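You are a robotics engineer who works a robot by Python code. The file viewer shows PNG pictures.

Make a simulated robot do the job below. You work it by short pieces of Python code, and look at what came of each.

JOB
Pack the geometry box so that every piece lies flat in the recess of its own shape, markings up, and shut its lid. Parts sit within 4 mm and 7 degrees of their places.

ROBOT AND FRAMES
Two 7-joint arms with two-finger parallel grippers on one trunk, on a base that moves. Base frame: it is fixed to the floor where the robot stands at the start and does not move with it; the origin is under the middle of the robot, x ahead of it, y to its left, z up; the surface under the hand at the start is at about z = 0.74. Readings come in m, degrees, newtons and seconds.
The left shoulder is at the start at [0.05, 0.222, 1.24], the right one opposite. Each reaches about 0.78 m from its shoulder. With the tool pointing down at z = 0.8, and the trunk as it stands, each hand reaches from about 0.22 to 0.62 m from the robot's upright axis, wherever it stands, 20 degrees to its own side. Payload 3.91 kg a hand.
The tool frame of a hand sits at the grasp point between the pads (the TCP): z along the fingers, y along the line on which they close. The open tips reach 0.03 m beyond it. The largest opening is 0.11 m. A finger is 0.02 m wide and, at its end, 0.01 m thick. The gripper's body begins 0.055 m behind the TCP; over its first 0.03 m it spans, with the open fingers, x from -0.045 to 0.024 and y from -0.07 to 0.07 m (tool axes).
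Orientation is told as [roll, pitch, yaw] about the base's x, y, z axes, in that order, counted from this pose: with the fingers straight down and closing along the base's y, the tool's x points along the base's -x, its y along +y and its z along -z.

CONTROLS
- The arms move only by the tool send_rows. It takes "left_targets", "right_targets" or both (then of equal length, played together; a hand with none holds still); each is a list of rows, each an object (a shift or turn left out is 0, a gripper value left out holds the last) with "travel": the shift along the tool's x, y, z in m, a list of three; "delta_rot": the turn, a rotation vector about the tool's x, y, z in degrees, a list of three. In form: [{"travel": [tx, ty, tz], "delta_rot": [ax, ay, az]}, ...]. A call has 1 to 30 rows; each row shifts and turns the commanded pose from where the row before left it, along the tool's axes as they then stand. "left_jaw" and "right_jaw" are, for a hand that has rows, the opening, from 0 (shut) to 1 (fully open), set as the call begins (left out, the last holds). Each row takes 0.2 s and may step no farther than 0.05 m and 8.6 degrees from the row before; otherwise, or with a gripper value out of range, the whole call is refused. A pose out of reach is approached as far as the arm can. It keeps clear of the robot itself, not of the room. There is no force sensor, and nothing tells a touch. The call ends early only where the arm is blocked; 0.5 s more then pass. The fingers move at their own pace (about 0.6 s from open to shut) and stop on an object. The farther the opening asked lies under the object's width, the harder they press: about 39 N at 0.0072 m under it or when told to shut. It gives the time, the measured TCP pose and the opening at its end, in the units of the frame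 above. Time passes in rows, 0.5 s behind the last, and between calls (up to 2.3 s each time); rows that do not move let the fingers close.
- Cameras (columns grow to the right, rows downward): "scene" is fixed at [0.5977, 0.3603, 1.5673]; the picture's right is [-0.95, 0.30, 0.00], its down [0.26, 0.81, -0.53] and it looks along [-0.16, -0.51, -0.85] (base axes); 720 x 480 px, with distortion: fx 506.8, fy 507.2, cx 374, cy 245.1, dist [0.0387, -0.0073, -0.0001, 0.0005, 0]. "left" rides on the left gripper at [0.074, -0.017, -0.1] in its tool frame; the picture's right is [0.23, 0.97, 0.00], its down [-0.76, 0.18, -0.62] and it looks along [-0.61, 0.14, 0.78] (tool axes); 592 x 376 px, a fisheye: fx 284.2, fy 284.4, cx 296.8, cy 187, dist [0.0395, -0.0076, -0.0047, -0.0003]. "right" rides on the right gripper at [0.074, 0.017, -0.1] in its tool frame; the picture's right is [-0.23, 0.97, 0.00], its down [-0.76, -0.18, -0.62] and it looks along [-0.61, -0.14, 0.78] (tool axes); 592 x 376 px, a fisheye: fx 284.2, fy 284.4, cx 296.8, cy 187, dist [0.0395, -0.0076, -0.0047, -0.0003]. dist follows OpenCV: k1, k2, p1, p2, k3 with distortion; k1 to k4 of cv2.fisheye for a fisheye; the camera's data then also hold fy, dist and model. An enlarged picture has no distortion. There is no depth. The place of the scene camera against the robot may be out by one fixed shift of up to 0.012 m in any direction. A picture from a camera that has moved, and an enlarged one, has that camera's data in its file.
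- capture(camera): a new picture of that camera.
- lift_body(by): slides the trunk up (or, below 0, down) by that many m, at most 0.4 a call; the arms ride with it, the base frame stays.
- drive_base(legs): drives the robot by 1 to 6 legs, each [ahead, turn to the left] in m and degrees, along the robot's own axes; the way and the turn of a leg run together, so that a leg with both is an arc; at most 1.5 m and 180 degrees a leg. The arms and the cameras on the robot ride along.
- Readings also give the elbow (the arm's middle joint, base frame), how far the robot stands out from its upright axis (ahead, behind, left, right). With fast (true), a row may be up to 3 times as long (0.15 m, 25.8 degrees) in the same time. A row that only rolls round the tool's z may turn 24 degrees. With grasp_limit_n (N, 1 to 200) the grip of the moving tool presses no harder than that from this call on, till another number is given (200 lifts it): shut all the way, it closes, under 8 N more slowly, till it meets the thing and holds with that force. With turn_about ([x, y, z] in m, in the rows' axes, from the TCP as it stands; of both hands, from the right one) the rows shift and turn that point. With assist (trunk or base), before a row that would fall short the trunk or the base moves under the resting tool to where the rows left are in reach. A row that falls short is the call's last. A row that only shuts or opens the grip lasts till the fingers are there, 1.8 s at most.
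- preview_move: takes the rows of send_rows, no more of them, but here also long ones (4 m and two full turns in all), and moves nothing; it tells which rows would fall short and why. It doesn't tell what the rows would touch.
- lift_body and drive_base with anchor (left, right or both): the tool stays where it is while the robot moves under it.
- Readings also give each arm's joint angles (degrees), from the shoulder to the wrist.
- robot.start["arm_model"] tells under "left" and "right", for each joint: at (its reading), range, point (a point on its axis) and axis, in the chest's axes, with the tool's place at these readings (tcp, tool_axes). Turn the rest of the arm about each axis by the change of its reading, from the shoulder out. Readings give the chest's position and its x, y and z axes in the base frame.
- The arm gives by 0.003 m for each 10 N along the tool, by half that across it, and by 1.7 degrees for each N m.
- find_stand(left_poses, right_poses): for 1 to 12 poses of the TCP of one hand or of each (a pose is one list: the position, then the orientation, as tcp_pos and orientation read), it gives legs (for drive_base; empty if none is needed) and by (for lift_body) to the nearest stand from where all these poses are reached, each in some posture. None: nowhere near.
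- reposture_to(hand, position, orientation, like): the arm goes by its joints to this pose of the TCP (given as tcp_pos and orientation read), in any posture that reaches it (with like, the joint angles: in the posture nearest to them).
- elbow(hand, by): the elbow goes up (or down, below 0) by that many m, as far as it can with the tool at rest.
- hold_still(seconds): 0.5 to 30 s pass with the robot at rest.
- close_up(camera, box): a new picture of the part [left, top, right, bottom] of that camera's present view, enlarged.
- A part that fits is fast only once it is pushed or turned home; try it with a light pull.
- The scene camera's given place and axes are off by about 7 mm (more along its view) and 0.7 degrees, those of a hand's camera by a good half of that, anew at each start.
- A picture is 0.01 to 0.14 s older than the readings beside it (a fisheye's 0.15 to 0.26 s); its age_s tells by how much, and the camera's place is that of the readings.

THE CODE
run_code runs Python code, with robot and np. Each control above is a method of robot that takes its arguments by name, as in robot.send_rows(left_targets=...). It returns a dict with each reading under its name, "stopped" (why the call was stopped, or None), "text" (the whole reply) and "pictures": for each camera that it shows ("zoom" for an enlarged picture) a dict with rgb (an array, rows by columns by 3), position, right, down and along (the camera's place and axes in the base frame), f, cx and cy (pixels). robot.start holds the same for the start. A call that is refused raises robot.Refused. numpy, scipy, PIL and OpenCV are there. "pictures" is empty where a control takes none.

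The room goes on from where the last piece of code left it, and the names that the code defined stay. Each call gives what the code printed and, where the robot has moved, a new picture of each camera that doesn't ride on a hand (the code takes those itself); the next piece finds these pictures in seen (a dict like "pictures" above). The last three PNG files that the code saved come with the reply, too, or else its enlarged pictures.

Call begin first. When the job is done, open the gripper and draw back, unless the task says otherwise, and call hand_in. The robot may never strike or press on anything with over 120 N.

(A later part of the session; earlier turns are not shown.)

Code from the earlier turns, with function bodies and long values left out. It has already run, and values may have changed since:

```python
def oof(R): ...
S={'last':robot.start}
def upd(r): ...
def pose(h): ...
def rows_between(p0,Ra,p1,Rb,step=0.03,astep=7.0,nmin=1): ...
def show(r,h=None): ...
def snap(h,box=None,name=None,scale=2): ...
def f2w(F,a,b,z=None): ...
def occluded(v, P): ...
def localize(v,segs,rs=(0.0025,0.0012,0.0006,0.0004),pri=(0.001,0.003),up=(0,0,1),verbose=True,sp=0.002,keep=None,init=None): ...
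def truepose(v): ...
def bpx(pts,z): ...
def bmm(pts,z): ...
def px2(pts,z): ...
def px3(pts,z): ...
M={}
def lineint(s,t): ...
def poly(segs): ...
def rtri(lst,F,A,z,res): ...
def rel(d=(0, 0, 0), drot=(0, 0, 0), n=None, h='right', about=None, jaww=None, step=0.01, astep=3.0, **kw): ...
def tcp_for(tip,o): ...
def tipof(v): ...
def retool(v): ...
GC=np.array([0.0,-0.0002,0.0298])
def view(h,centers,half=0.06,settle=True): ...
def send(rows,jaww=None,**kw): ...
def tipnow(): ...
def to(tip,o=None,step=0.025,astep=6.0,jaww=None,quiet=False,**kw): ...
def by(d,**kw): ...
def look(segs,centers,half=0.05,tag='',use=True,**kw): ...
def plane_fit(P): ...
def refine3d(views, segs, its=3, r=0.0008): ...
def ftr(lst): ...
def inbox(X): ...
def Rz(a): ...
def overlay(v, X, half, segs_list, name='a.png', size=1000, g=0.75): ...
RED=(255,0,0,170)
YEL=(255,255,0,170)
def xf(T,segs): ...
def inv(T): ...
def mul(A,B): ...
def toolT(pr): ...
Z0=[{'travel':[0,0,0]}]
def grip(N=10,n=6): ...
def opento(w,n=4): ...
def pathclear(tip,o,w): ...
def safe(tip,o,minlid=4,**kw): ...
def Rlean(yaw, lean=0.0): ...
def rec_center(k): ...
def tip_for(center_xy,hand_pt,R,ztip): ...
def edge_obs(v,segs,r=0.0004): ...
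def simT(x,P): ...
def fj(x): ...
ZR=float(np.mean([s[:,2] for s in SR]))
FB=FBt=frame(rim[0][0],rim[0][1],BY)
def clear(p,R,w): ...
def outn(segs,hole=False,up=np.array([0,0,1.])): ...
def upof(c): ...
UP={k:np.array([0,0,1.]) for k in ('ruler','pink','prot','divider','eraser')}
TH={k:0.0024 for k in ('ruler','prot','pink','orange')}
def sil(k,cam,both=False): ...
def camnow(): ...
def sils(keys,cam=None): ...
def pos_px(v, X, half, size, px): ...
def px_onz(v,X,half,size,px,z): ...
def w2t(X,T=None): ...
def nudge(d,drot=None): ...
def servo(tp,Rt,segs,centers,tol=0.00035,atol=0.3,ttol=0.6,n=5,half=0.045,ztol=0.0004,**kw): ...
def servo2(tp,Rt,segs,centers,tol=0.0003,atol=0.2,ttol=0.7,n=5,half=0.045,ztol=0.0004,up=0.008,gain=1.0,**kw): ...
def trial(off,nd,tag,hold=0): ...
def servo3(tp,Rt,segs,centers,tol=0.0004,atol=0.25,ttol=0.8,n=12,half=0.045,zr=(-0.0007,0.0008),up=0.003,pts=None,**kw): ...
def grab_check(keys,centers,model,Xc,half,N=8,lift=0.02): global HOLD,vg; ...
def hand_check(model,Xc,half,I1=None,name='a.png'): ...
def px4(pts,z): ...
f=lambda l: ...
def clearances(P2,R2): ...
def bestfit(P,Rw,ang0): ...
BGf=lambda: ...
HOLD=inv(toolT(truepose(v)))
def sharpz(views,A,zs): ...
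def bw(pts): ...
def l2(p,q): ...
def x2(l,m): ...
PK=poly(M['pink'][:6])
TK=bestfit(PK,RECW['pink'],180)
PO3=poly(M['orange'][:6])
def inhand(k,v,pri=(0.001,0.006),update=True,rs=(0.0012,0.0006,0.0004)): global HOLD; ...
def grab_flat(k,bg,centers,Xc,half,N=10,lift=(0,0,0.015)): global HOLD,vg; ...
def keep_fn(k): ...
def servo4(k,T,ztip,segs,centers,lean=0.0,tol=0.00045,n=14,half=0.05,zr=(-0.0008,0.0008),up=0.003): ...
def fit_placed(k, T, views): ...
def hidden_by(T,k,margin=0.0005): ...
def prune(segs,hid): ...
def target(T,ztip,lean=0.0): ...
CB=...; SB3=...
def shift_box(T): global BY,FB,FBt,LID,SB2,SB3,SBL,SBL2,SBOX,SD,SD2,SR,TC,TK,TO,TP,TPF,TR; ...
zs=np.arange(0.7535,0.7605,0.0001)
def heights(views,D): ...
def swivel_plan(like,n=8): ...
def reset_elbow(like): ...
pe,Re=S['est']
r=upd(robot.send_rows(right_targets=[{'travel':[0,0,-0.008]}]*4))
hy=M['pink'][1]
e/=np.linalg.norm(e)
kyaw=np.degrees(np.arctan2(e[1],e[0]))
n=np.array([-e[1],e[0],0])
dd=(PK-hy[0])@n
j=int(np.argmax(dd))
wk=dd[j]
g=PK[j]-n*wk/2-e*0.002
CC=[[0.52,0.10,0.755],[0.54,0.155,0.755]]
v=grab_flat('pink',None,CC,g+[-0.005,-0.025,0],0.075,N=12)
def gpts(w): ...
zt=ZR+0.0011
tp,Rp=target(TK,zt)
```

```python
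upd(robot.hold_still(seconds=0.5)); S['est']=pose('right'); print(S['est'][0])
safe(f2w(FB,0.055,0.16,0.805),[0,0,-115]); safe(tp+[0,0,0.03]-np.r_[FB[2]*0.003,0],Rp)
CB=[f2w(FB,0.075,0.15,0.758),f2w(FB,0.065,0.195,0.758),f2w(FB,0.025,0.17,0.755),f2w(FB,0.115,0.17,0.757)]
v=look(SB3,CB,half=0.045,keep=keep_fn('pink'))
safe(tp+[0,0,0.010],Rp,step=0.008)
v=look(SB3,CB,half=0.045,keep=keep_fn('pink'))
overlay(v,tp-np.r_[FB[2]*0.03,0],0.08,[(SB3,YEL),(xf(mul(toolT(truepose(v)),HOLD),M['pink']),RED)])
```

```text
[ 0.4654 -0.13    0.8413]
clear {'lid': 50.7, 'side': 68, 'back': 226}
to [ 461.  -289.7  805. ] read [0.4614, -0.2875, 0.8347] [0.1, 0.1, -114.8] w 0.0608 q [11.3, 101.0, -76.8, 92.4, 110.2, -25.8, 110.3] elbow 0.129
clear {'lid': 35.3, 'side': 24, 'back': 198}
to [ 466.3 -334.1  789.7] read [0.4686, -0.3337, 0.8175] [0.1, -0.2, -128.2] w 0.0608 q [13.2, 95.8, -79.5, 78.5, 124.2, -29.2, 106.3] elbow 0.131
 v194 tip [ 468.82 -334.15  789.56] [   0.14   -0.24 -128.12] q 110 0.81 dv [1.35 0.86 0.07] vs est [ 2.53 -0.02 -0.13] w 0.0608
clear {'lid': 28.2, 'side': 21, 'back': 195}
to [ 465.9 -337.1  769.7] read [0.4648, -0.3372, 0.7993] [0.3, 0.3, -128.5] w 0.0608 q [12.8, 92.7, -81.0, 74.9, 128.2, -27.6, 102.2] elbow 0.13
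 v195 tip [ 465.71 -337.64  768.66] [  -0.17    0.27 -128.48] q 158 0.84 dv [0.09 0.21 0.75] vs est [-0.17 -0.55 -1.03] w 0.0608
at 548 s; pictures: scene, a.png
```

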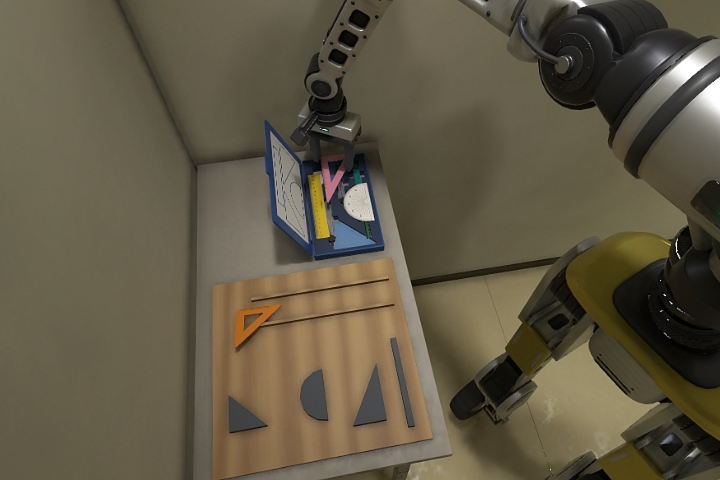

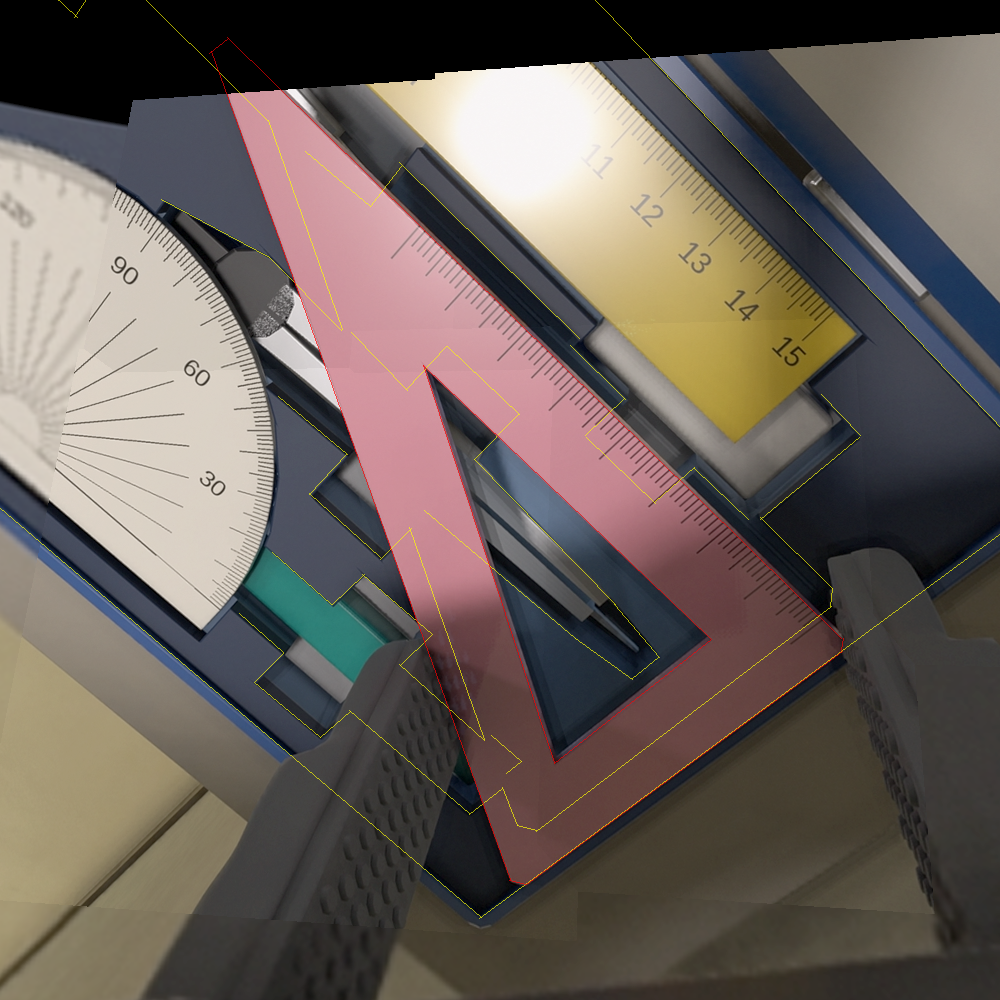

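```python
v=servo4('pink',TK,zt,SB3,CB,tol=0.0005,half=0.045,n=12); print(v['good'])
overlay(v,tp-np.r_[FB[2]*0.03,0],0.08,[(SB3,YEL),(xf(v['Tm'],M['pink']),RED)])
```

```text
v196 tip [ 465.93 -336.2   760.22] [   0.26    0.2  -128.44] q 159 0.83 dv [0.48 0.18 1.02] vs est [0.05 0.9  0.53] w 0.0608
in hand: q 284 0.99 shift mean [ 0.13 -0.02 -0.12] max [0.14 0.03 0.25] turn [-0.07 -0.16  0.01] normal [ 0.003  0.002 -1.   ]
    err a,b [ 0.   -1.01] worst 1.12 tip z err 0.53 yaw err -0.12 bottom [761.3 761.4]
 v197 tip [ 466.72 -337.94  759.78] [   0.29    0.27 -128.42] q 157 0.83 dv [0.82 0.37 0.12] vs est [ 0.89 -0.73  0.09] w 0.0608
in hand: q 287 1.00 shift mean [-0.02  0.    0.04] max [0.03 0.03 0.16] turn [-0.05 -0.07 -0.02] normal [ 0.004  0.001 -1.   ]
    err a,b [1.01 0.62] worst 1.31 tip z err 0.09 yaw err -0.08 bottom [760.8 761. ]
 v198 tip [ 465.78 -337.43  759.49] [   0.15    0.27 -128.42] q 156 0.87 dv [ 0.44 -0.14 -0.45] vs est [-0.04 -0.25 -0.2 ] w 0.0608
in hand: q 286 0.99 shift mean [ 0.04 -0.04  0.05] max [0.04 0.05 0.06] turn [0.   0.02 0.01] normal [ 0.004  0.001 -1.   ]
    err a,b [0.  0.2] worst 0.27 tip z err -0.20 yaw err -0.09 bottom [760.5 760.6]
True
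at 555 s; pictures: scene, a.png
```

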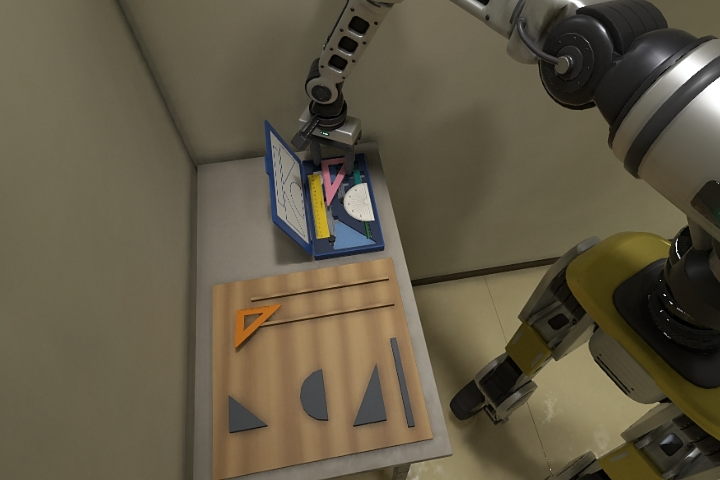

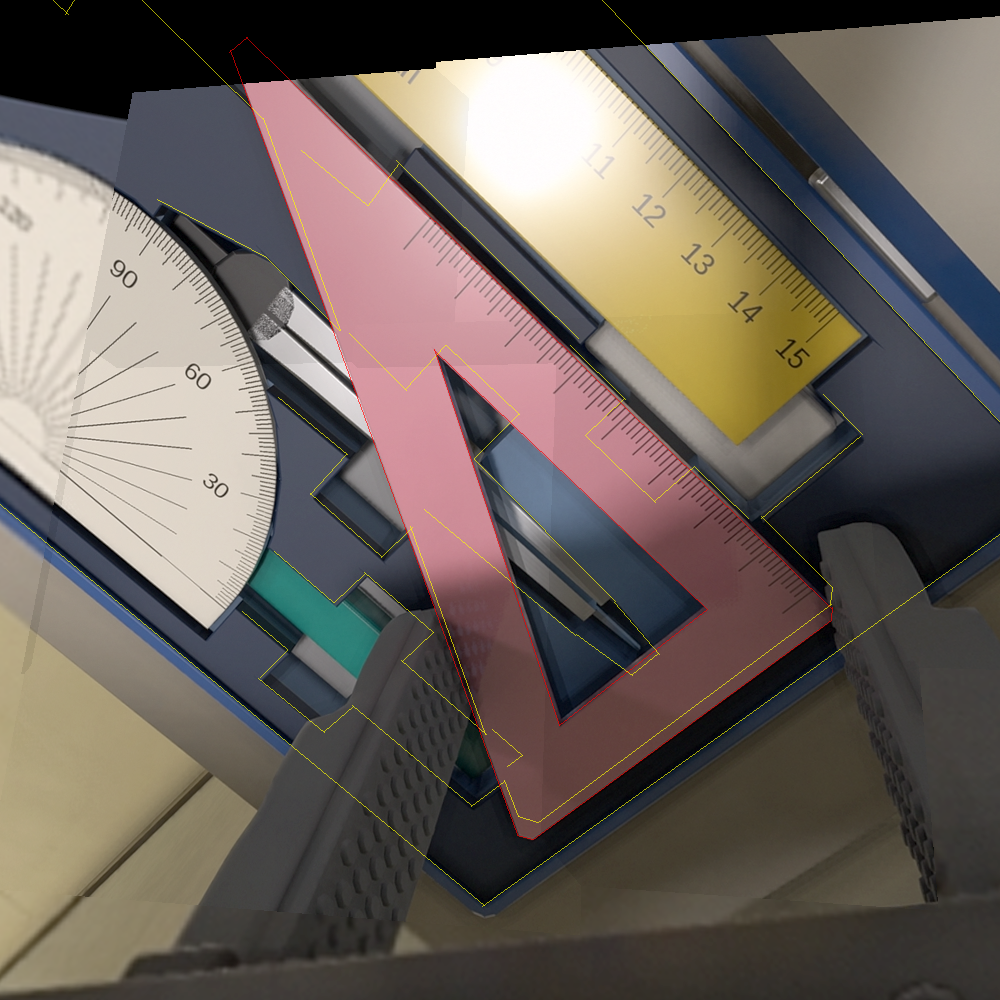

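```python
import inspect
print(tipnow(), oof(S['est'][0]) if False else '')
print(S.keys())
r=robot.hold_still(seconds=0.5)
print(r['text'][:1500])
```

```text
(array([ 0.4658, -0.3373,  0.7596]), array([[ 0.6214,  0.7835,  0.0049],
       [ 0.7835, -0.6214,  0.0021],
       [ 0.0047,  0.0026, -1.    ]])) 
dict_keys(['last', 'est'])
clock: 555.2
left_tcp_pos: [0.4171, 0.5564, 1.0009]
left_orientation: [-0.2, 0.2, 145.3]
left_grip_width: 0.1102
left_joint angles: [59.5, 65.6, -66.8, 127.6, -102.8, 93.2, 9.4]
left_elbow: [0.1958, 0.7473, 1.1768]
right_tcp_pos: [0.4667, -0.3356, 0.7885]
right_orientation: [0.3, 0.3, -128.5]
right_grip_width: 0.0608
right_joint angles: [12.5, 91.0, -81.0, 73.2, 128.2, -27.3, 101.9]
right_elbow: [0.3415, -0.2605, 1.2311]
trunk travel left (down, up): [-0.484, -0.002]
robot x, y, heading: [0.1528, 0.2295, 14.9]
stands out: [0.426, 0.293, 0.552, 0.686]
chest position: [0.1528, 0.2301, 1.2412]
chest axes: [[0.9663, 0.2576, 0.0], [-0.2576, 0.9663, 0.0], [0.0, 0.0, 1.0]]
at 555 s; pictures: scene
```

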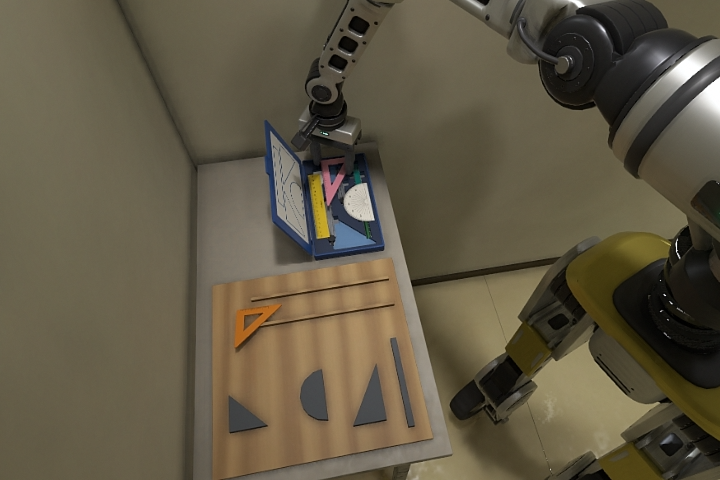

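```python
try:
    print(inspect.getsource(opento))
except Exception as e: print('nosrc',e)
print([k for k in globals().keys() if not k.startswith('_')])
print(v.keys() if isinstance(v,dict) else type(v))
snap('scene',[295,145,400,265],'s1.png',6)
r=robot.capture(camera='right')
from PIL import Image
Image.fromarray(r['pictures']['right']['rgb']).resize((1184,752),Image.BICUBIC).save('r1.png')
```

```text
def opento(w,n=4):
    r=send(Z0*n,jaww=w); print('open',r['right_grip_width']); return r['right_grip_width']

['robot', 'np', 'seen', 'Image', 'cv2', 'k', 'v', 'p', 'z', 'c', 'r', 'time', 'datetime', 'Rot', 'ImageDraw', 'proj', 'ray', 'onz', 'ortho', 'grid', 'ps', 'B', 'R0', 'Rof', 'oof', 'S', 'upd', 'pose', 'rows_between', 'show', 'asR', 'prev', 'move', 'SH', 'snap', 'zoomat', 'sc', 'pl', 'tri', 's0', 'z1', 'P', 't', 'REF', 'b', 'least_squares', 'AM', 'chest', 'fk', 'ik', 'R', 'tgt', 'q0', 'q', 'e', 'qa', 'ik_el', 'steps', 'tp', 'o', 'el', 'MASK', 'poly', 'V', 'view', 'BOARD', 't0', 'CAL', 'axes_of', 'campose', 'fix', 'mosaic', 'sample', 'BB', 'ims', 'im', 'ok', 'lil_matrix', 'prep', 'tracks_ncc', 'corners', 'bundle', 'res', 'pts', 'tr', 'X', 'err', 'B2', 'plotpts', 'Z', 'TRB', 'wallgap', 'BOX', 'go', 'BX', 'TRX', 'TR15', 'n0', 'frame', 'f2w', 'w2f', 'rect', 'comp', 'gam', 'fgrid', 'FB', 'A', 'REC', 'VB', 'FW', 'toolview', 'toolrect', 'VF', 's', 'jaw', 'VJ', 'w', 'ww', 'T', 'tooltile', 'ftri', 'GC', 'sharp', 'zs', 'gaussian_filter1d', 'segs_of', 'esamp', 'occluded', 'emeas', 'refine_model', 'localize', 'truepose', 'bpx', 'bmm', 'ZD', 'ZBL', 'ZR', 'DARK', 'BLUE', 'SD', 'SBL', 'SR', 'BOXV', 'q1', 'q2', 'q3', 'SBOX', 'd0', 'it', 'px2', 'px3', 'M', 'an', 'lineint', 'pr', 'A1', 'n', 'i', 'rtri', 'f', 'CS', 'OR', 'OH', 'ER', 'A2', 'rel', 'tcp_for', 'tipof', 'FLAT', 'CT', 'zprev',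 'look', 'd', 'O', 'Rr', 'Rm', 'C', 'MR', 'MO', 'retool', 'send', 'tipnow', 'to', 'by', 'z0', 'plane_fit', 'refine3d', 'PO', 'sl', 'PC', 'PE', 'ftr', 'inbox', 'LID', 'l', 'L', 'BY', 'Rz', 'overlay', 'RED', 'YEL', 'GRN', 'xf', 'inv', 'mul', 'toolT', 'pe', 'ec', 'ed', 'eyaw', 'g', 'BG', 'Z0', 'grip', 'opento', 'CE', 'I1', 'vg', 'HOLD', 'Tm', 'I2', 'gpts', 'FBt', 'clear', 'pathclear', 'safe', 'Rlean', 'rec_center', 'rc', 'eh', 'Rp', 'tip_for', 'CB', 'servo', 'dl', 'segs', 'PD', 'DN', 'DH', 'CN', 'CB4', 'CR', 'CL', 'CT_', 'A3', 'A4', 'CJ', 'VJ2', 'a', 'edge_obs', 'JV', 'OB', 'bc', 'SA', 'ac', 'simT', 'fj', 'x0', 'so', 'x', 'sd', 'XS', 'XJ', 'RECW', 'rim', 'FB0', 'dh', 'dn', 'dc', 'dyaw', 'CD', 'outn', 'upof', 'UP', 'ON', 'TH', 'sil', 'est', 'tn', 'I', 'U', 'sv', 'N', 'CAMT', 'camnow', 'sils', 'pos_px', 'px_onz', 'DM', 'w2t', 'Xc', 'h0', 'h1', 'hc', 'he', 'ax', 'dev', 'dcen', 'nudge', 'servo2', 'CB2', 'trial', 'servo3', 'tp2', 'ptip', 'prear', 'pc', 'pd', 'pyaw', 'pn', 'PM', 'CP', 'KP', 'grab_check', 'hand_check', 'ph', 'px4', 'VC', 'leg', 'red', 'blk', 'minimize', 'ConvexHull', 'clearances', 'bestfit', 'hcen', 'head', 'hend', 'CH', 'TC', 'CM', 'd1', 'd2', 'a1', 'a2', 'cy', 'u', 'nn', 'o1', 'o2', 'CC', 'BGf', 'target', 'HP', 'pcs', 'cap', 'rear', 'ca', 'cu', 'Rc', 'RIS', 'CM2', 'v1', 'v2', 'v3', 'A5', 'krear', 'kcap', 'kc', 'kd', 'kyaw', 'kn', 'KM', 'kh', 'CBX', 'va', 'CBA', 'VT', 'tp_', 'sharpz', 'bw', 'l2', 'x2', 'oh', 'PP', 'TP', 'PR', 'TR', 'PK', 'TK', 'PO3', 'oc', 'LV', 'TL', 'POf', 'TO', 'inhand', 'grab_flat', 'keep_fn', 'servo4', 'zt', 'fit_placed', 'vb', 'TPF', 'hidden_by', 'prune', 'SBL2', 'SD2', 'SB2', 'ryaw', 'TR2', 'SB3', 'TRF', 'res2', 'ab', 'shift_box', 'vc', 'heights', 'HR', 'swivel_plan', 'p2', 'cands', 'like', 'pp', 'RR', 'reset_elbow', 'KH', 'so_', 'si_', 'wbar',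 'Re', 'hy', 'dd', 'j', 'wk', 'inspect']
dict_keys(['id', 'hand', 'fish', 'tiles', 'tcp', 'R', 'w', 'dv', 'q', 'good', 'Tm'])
at 555 s; pictures: r1.png
```

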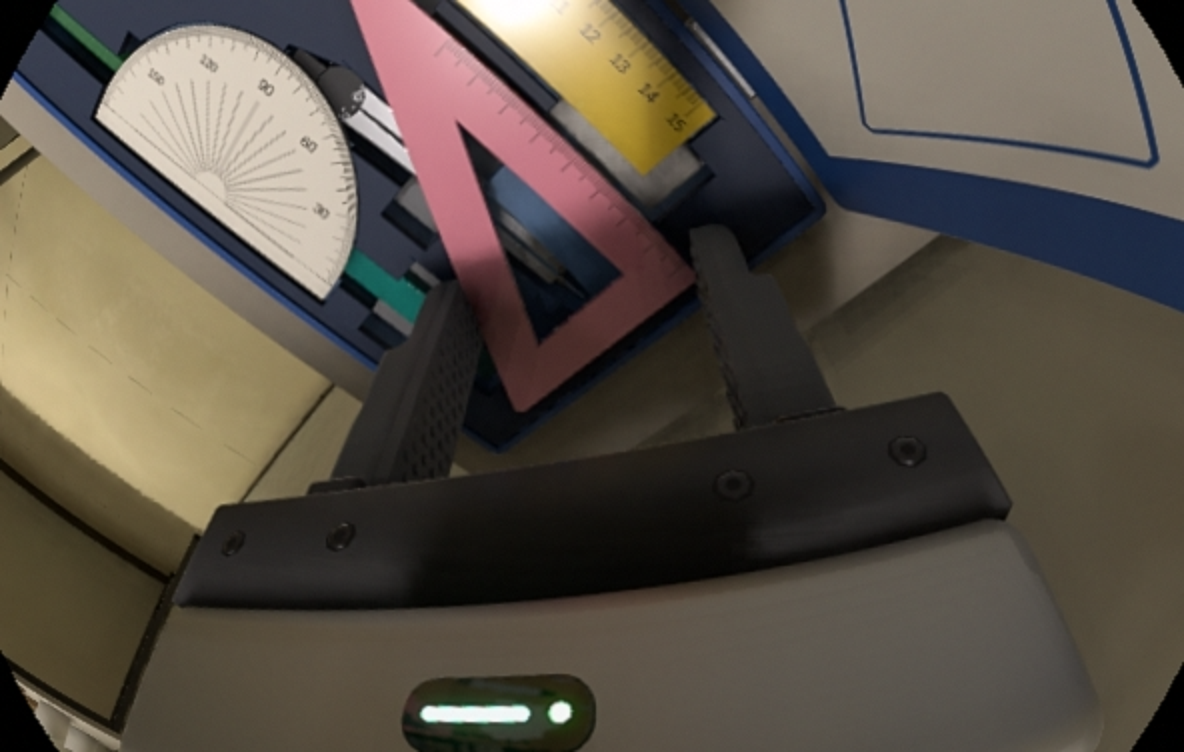

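```python
print(clear(*S['est'],0.067))
opento(0.067,n=6)
by([0,0,0.012],step=0.006)
Xk=np.array([s[0] for s in M['pink']])@TK[0].T+TK[1]
print(inbox(Xk[0]),[inbox(x) for x in Xk])
ck=Xk[:6].mean(0)
v=view('right',[ck+np.r_[FB[2],0]*0.025,ck-np.r_[FB[2],0]*0.04],half=0.05)
v['dv']=np.zeros(6)
SB4=prune(SB3,hidden_by(TK,'pink',0.002))
localize(v,SB4)
overlay(v,ck,0.075,[(SB4,YEL),(xf(TK,M['pink']),RED)],'a.png',1300)
overlay(v,ck,0.075,[],'b.png',1300)
```

```text
{'lid': 24.3, 'side': 20, 'back': 198}
open 0.0666
to [ 465.8 -337.3  771.6] read [0.4649, -0.3376, 0.8016] [0.3, 0.3, -128.5] w 0.0666 q [12.6, 93.3, -80.7, 75.5, 127.9, -27.6, 102.6] elbow 0.13
[225.3  22.6 755.7] [array([225.3,  22.6, 755.7]), array([222.8,  21.5, 755.7]), array([105.2,  88.9, 755.7]), array([105.8,  92. , 755.7]), array([223.7,  92.1, 755.7]), array([225.3,  90.6, 755.7]), array([211.1,  44.4, 755.7]), array([152.5,  78. , 755.7]), array([211.3,  78. , 755.7])]
loc 199 n 180 of 627 inl 0.77 dp [ 0.73 -0.34  0.2 ] dr [ 0.18  0.05 -0.08] sd [0.06 0.11 0.1 ]
at 558 s; pictures: scene, a.png, b.png
```

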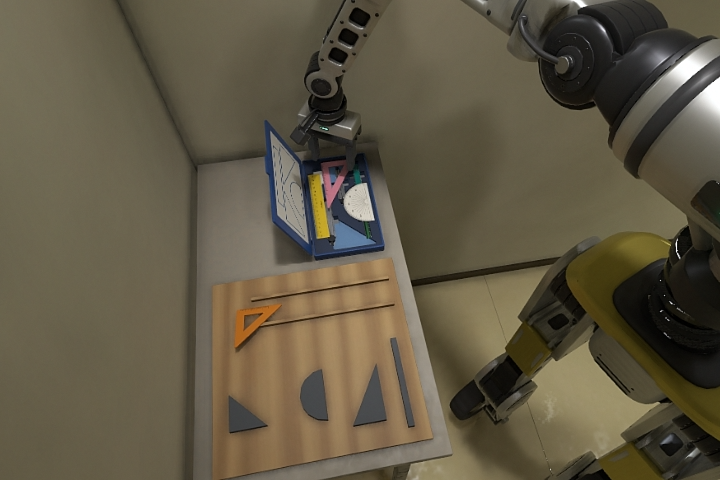

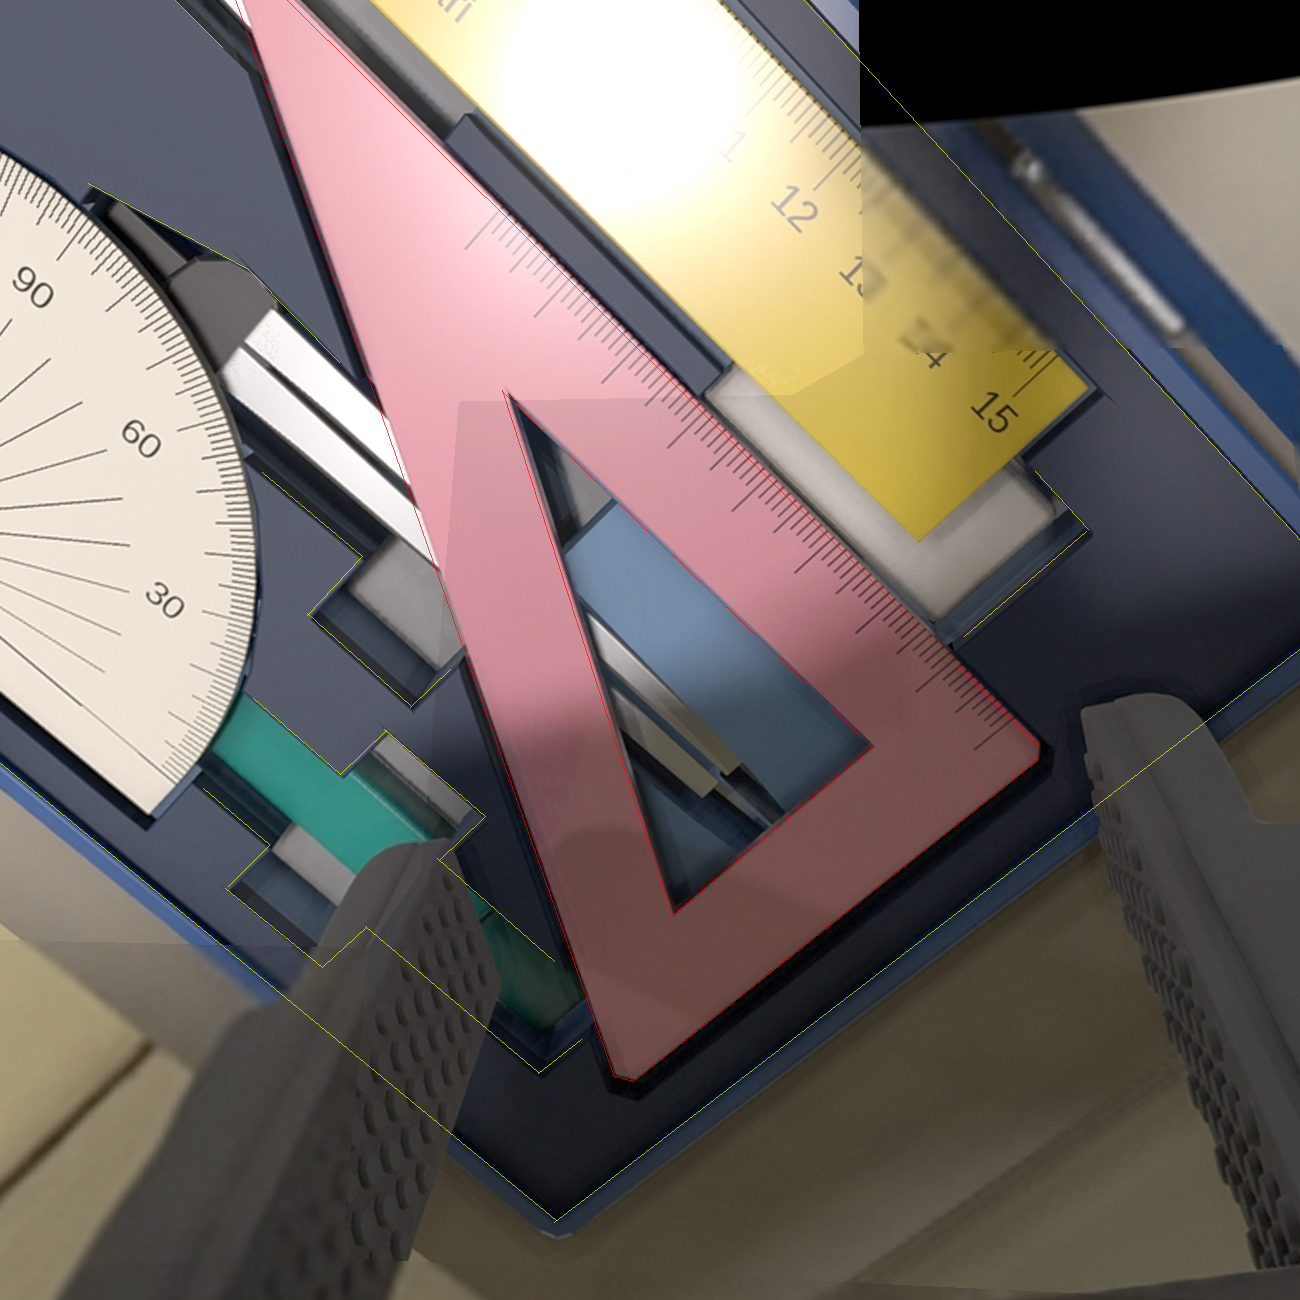

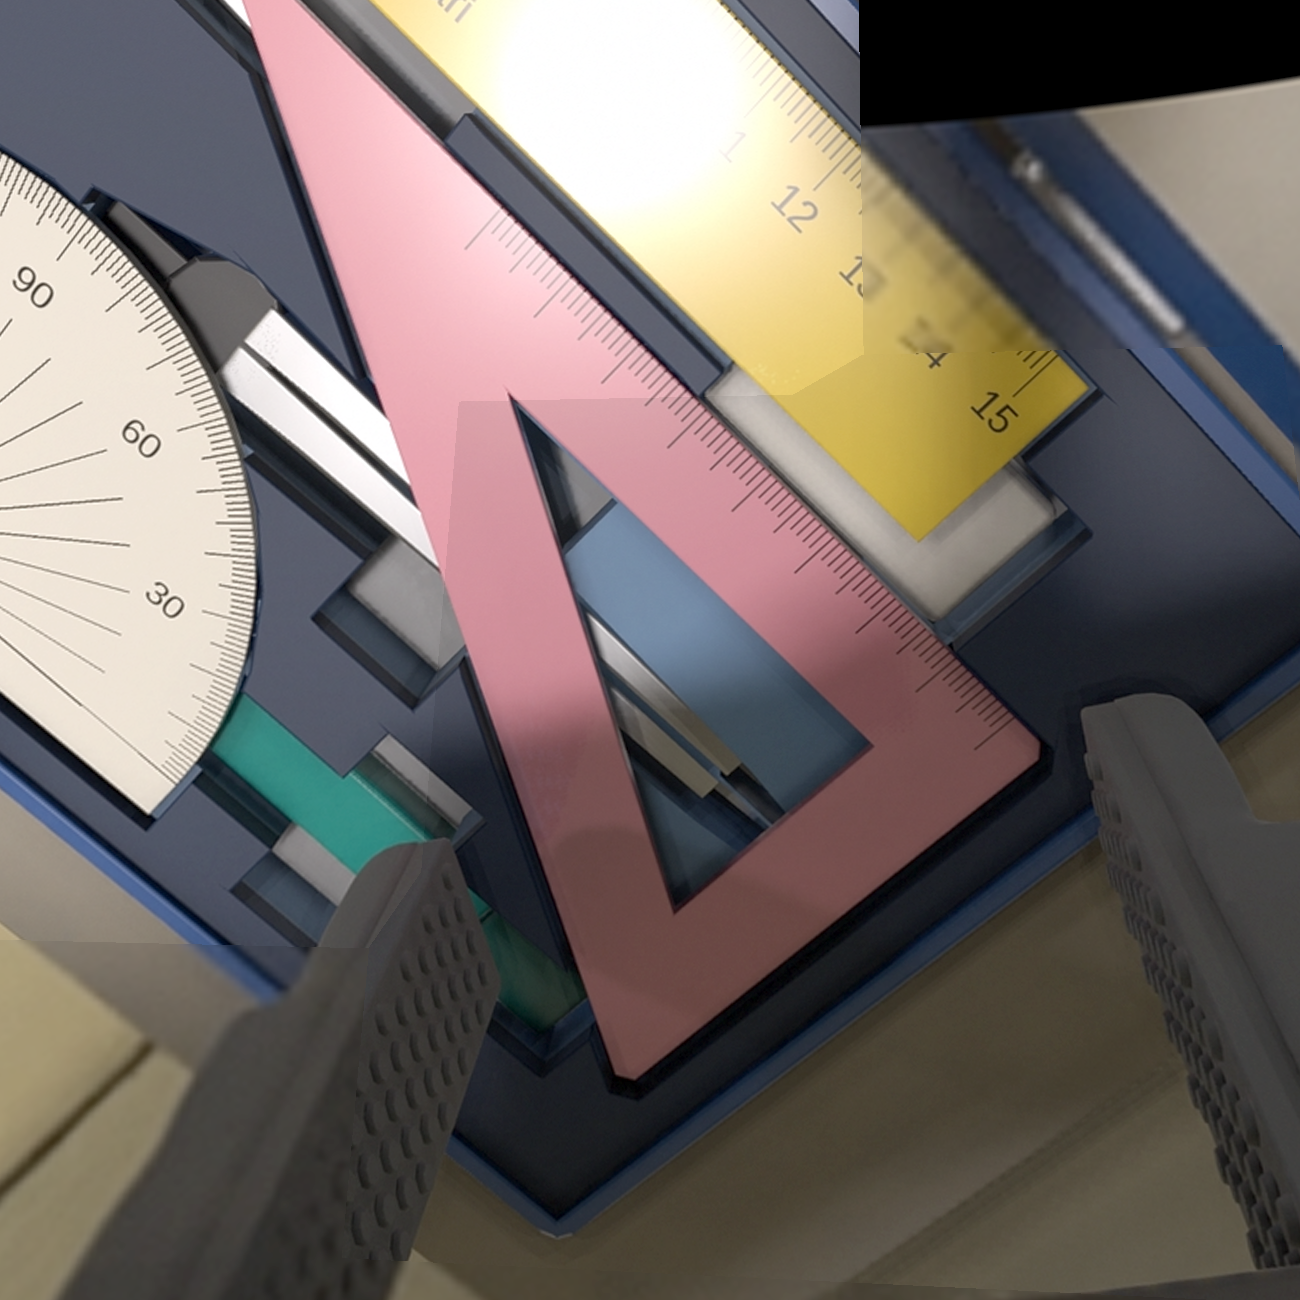

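```python
VK=[v]
safe((0.463,-0.32,0.795),[0,0,-128])
send(Z0*3)
v=look(SB4,[ck+np.r_[FB[2],0]*0.025,ck-np.r_[FB[2],0]*0.05],half=0.055); VK.append(v)
safe((0.455,-0.28,0.80),[0,0,-100]); send(Z0*3)
v=look(SB4,[ck+np.r_[FB[2],0]*0.025,ck-np.r_[FB[2],0]*0.05],half=0.055); VK.append(v)
overlay(v,ck-np.r_[FB[2],0]*0.02,0.08,[(SB4,YEL),(xf(TK,M['pink']),RED)],'a.png',1300)
```

```text
clear {'lid': 27.5, 'side': 20, 'back': 198}
to [ 463. -320.  795.] read [0.4617, -0.3191, 0.8245] [0.4, -0.3, -127.9] w 0.0666 q [11.5, 98.6, -78.8, 84.6, 120.3, -26.3, 111.3] elbow 0.131
 v200 tip [ 462.15 -320.92  794.79] [   0.18    0.02 -127.97] q 203 0.81 dv [ 0.61 -1.1  -0.39] vs est [-0.85 -0.92 -0.21] w 0.0666
clear {'lid': 41.1, 'side': 36, 'back': 204}
to [ 455. -280.  800.] read [0.456, -0.2777, 0.8313] [0.1, -0.2, -99.7] w 0.0666 q [14.7, 100.8, -80.4, 94.9, 104.0, -24.9, 101.2] elbow 0.131
 v201 tip [ 456.08 -278.32  799.86] [ -0.03  -0.61 -99.94] q 201 0.88 dv [1.   0.8  0.32] vs est [ 1.08  1.68 -0.14] w 0.0666
at 563 s; pictures: scene, a.png
```

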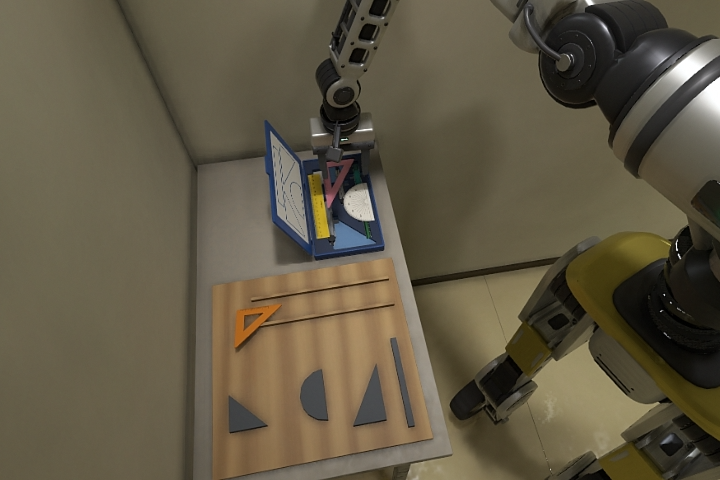

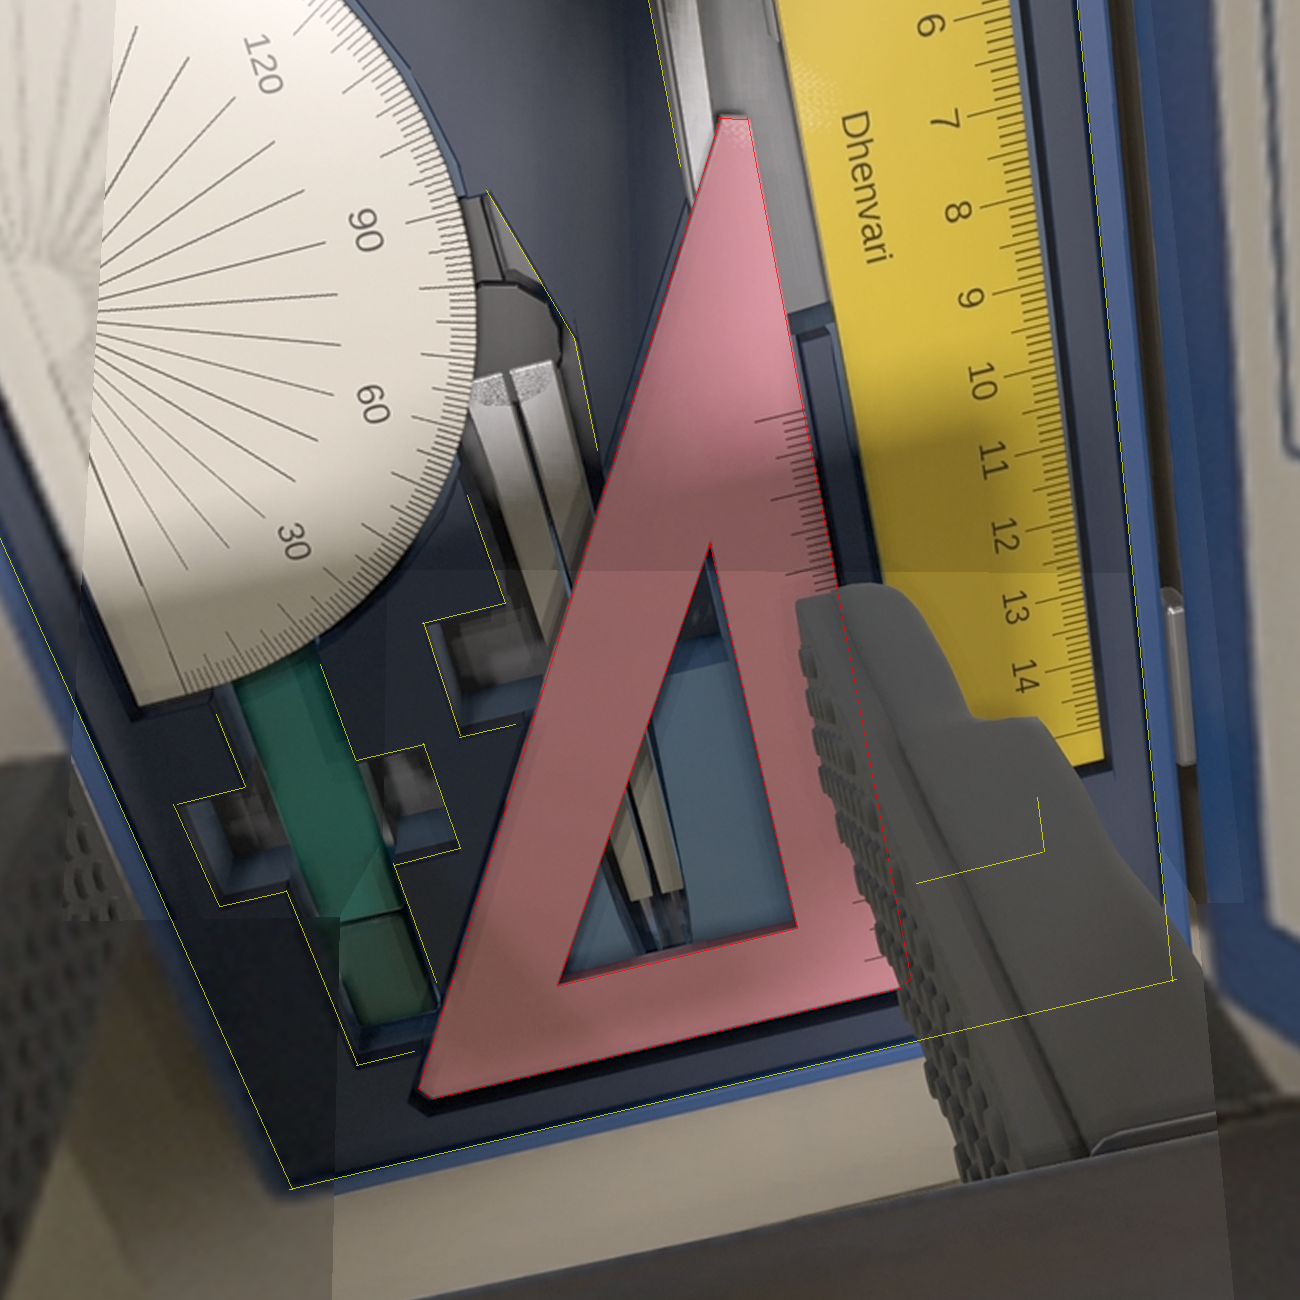

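```python
safe((0.45,-0.24,0.81),[0,0,-60]); send(Z0*3)
v=look(SB4,[ck+np.r_[FB[2],0]*0.025,ck-np.r_[FB[2],0]*0.05],half=0.055); VK.append(v)
safe((0.455,-0.22,0.815),[0,0,-20]); send(Z0*3)
v=look(SB4,[ck+np.r_[FB[2],0]*0.025,ck-np.r_[FB[2],0]*0.05],half=0.055); VK.append(v)
print(zs[[0,-1]],len(zs))
heights(VK,{'marks155':(156,89),'marks185':(185,89),'marks212':(212,89),'tip':(108,90),'corner':(222,24),'hole1':(211,46),'hole2':(211,77),'ruler_mid':(150,113),'prot':(150,40)})
overlay(v,ck-np.r_[FB[2],0]*0.02,0.08,[(SB4,YEL),(xf(TK,M['pink']),RED)],'a.png',1300)
```

```text
clear {'lid': 52.8, 'side': 80, 'back': 239}
to [ 450. -240.  810.] read [0.4496, -0.24, 0.8405] [0.3, 0.4, -59.8] w 0.0666 q [14.0, 103.2, -78.5, 103.9, 91.8, -24.9, 75.9] elbow 0.13
 v202 tip [ 450.23 -240.33  810.92] [  0.29   0.38 -59.94] q 75 0.91 dv [ 0.08 -0.2   0.27] vs est [ 0.23 -0.33  0.92] w 0.0666
clear {'lid': 70.3, 'side': 111, 'back': 247}
to [ 455. -220.  815.] read [0.4551, -0.2192, 0.8453] [0.0, 0.2, -19.8] w 0.0666 q [13.2, 103.0, -75.4, 107.5, 84.0, -27.8, 45.2] elbow 0.132
 v203 tip [ 454.89 -221.88  814.93] [  0.05   0.11 -19.74] q 137 0.91 dv [-0.22 -0.79 -0.18] vs est [-0.11 -1.88 -0.07] w 0.0666
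[0.7535 0.7605] 71
marks155 (755.5, 4, 0.82)
marks185 (757.8, 2, 0.95)
marks212 (753.7, 1, 1.0)
tip (755.4, 2, 0.71)
corner (755.6, 4, 0.8)
hole1 (755.1, 5, 0.78)
hole2 (754.8, 3, 0.94)
ruler_mid (755.4, 4, 0.64)
prot (754.6, 4, 0.79)
at 569 s; pictures: scene, a.png
```

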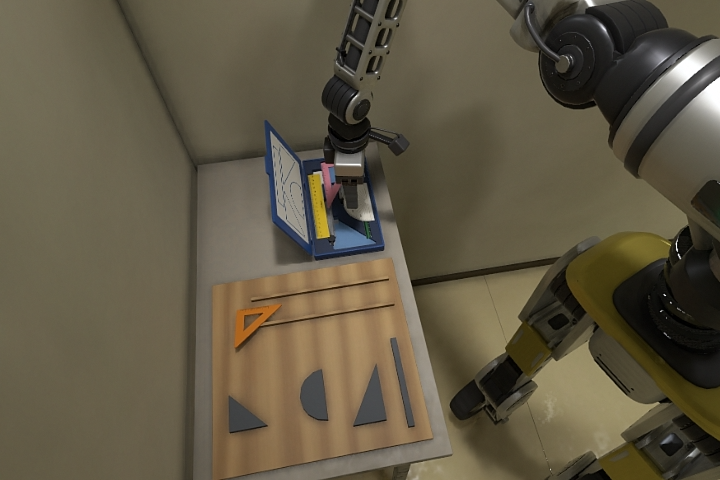

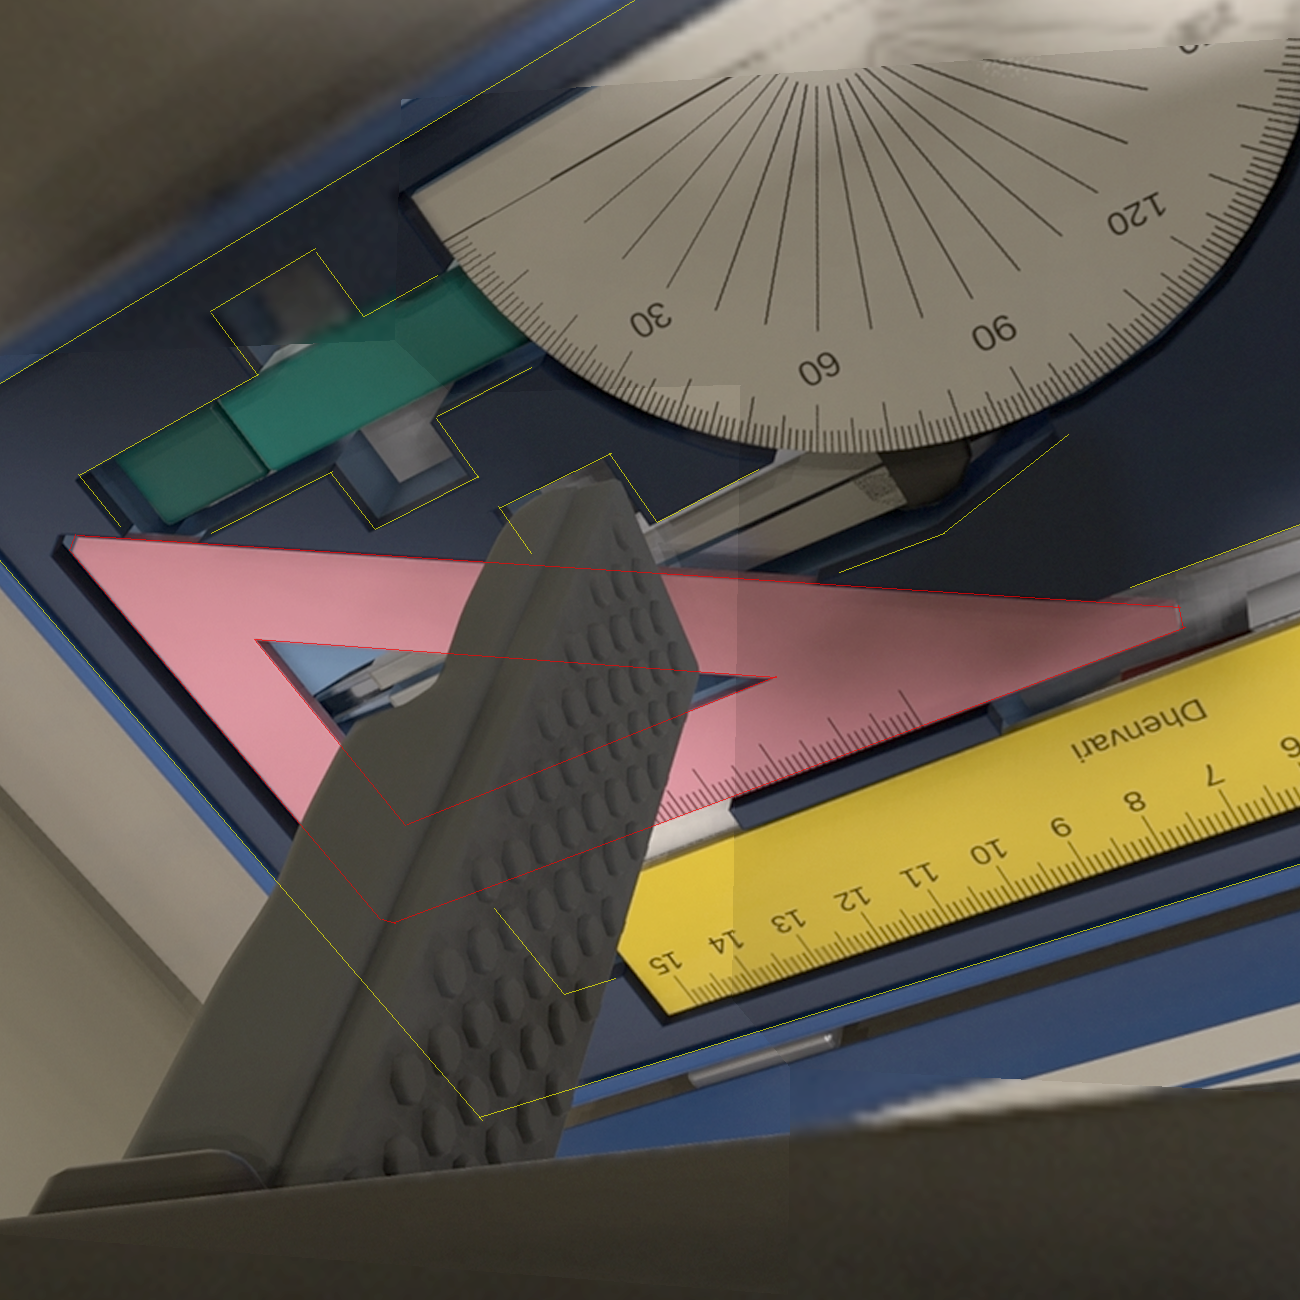

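```python
safe((0.47,-0.12,0.82),[0,0,0])
safe((0.54,0.02,0.84),[0,0,10])
print(S['last']['right_joint angles'],S['last']['right_elbow'])
print(np.round(PO3*1000,1), UP['orange'], TH)
print(np.round(np.array([s[0] for s in M['pink']])@HOLD[0].T+HOLD[1],4))
```

```text
clear {'lid': 87.2, 'side': 125, 'back': 253}
to [ 470. -120.  820.] read [0.4709, -0.1168, 0.8472] [-0.2, -0.1, -0.3] w 0.0666 q [15.3, 95.2, -67.2, 120.1, 62.7, -44.0, 53.2] elbow 0.128
clear {'lid': 78.8, 'side': 229, 'back': 201}
to [540.  20. 840.] read [0.5396, 0.021, 0.8692] [-0.2, -0.3, 9.7] w 0.0666 q [28.6, 68.4, -58.3, 118.1, 59.1, -76.2, 52.7] elbow 0.18
[28.6, 68.4, -58.3, 118.1, 59.1, -76.2, 52.7] [0.3954, -0.2171, 1.1372]
[[728.7  -3.  764.5]
 [716.7 -77.  746.9]
 [714.9 -78.2 746.6]
 [638.5 -65.6 748. ]
 [638.  -63.1 748.5]
 [726.6  -1.2 764.9]] [-0.0205 -0.228   0.9734] {'ruler': 0.00235, 'prot': 0.00195, 'pink': 0.0021, 'orange': 0.00215, 'divider': 0.006, 'case': 0.006}
[[-0.0384 -0.0283  0.0264]
 [-0.0368 -0.0306  0.0264]
 [ 0.0987 -0.032   0.0269]
 [ 0.0997 -0.0291  0.0269]
 [-0.0019  0.0307  0.0267]
 [-0.004   0.0303  0.0266]
 [-0.0151 -0.0168  0.0265]
 [ 0.0525 -0.0175  0.0268]
 [ 0.0018  0.0123  0.0266]]
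at 572 s; pictures: scene
```

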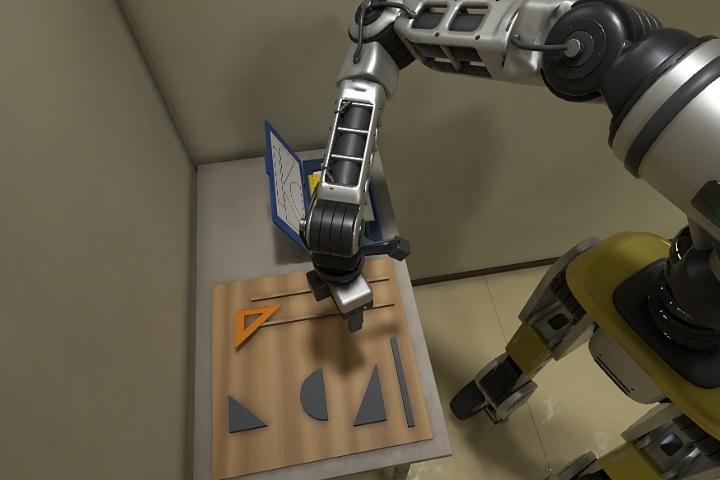

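```python
reset_elbow([42,62,-72,114,58,-76,55])
OC=PO3.mean(0); print(OC)
VO=[]
for tip,yaw in (((0.67,-0.045,0.80),0),((0.695,-0.05,0.785),35),((0.69,-0.03,0.79),80),((0.70,-0.06,0.79),-40)):
    safe(tip,[0,0,yaw],jaww=0.075,grasp_limit_n=60); send(Z0*3)
    v=look(sils(['orange']),[(0.71,-0.03,0.757),(0.67,-0.06,0.75)],half=0.045,use=False,up=UP['orange']); VO.append(v)
overlay(VO[1],(0.69,-0.045,0.753),0.065,[(M['orange'],RED)],'a.png',1300)
overlay(VO[3],(0.69,-0.045,0.753),0.065,[(M['orange'],RED)],'b.png',1300)
```

```text
[ 40.  70. -72. 118.  61. -72.  54.] 1.1685189390701654e-05 [ 0.407  -0.2169  1.157 ]
right [0.54, 0.0193, 0.8736] [0.2, 0.2, 10.3] w 0.0666 q [36.8, 70.4, -67.1, 118.6, 61.8, -73.9, 53.4]
[ 0.6939 -0.048   0.7532]
clear {'lid': 46.7, 'side': 331, 'back': 65}
to [670. -45. 800.] read [0.6697, -0.0449, 0.8283] [0.0, -0.3, -0.4] w 0.0752 q [42.9, 59.4, -65.5, 80.5, 69.8, -69.3, 35.1] elbow 0.223
 v204 tip [670.59 -44.63 799.02] [-0.02 -0.35 -0.56] q 180 0.93 dv [ 0.02 -0.89 -0.38] vs est [ 0.59  0.37 -0.98] w 0.0752
clear {'lid': 35.1, 'side': 322, 'back': 33}
to [695. -50. 785.] read [0.6948, -0.0502, 0.8139] [-0.2, -0.1, 34.7] w 0.0752 q [45.7, 54.5, -67.2, 69.9, 71.2, -68.2, -5.8] elbow 0.243
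 v205 tip [695.05 -50.27 784.5 ] [-0.28  0.19 34.17] q 181 0.88 dv [-0.07  0.51 -0.19] vs est [ 0.05 -0.27 -0.5 ] w 0.0752
clear {'lid': 28.3, 'side': 309, 'back': 31}
to [690. -30. 790.] read [0.6891, -0.0287, 0.8196] [-0.3, 0.2, 79.6] w 0.0752 q [48.7, 54.8, -72.0, 73.9, 71.6, -67.8, -45.6] elbow 0.245
 v206 tip [690.34 -29.47 789.64] [-0.32  0.32 79.19] q 181 0.87 dv [ 1.07 -0.56  0.2 ] vs est [ 0.34  0.53 -0.36] w 0.0752
clear {'lid': 30.8, 'side': 311, 'back': 32}
to [700. -60. 790.] read [0.6993, -0.0597, 0.8199] [0.0, -0.3, -40.6] w 0.0752 q [43.8, 54.4, -62.5, 68.6, 69.9, -70.0, 66.8] elbow 0.243
 v207 tip [700.68 -60.23 789.24] [  0.11  -0.26 -40.4 ] q 175 0.89 dv [0.05 1.02 0.4 ] vs est [ 0.68 -0.23 -0.76] w 0.0752
at 590 s; pictures: scene, a.png, b.png
```

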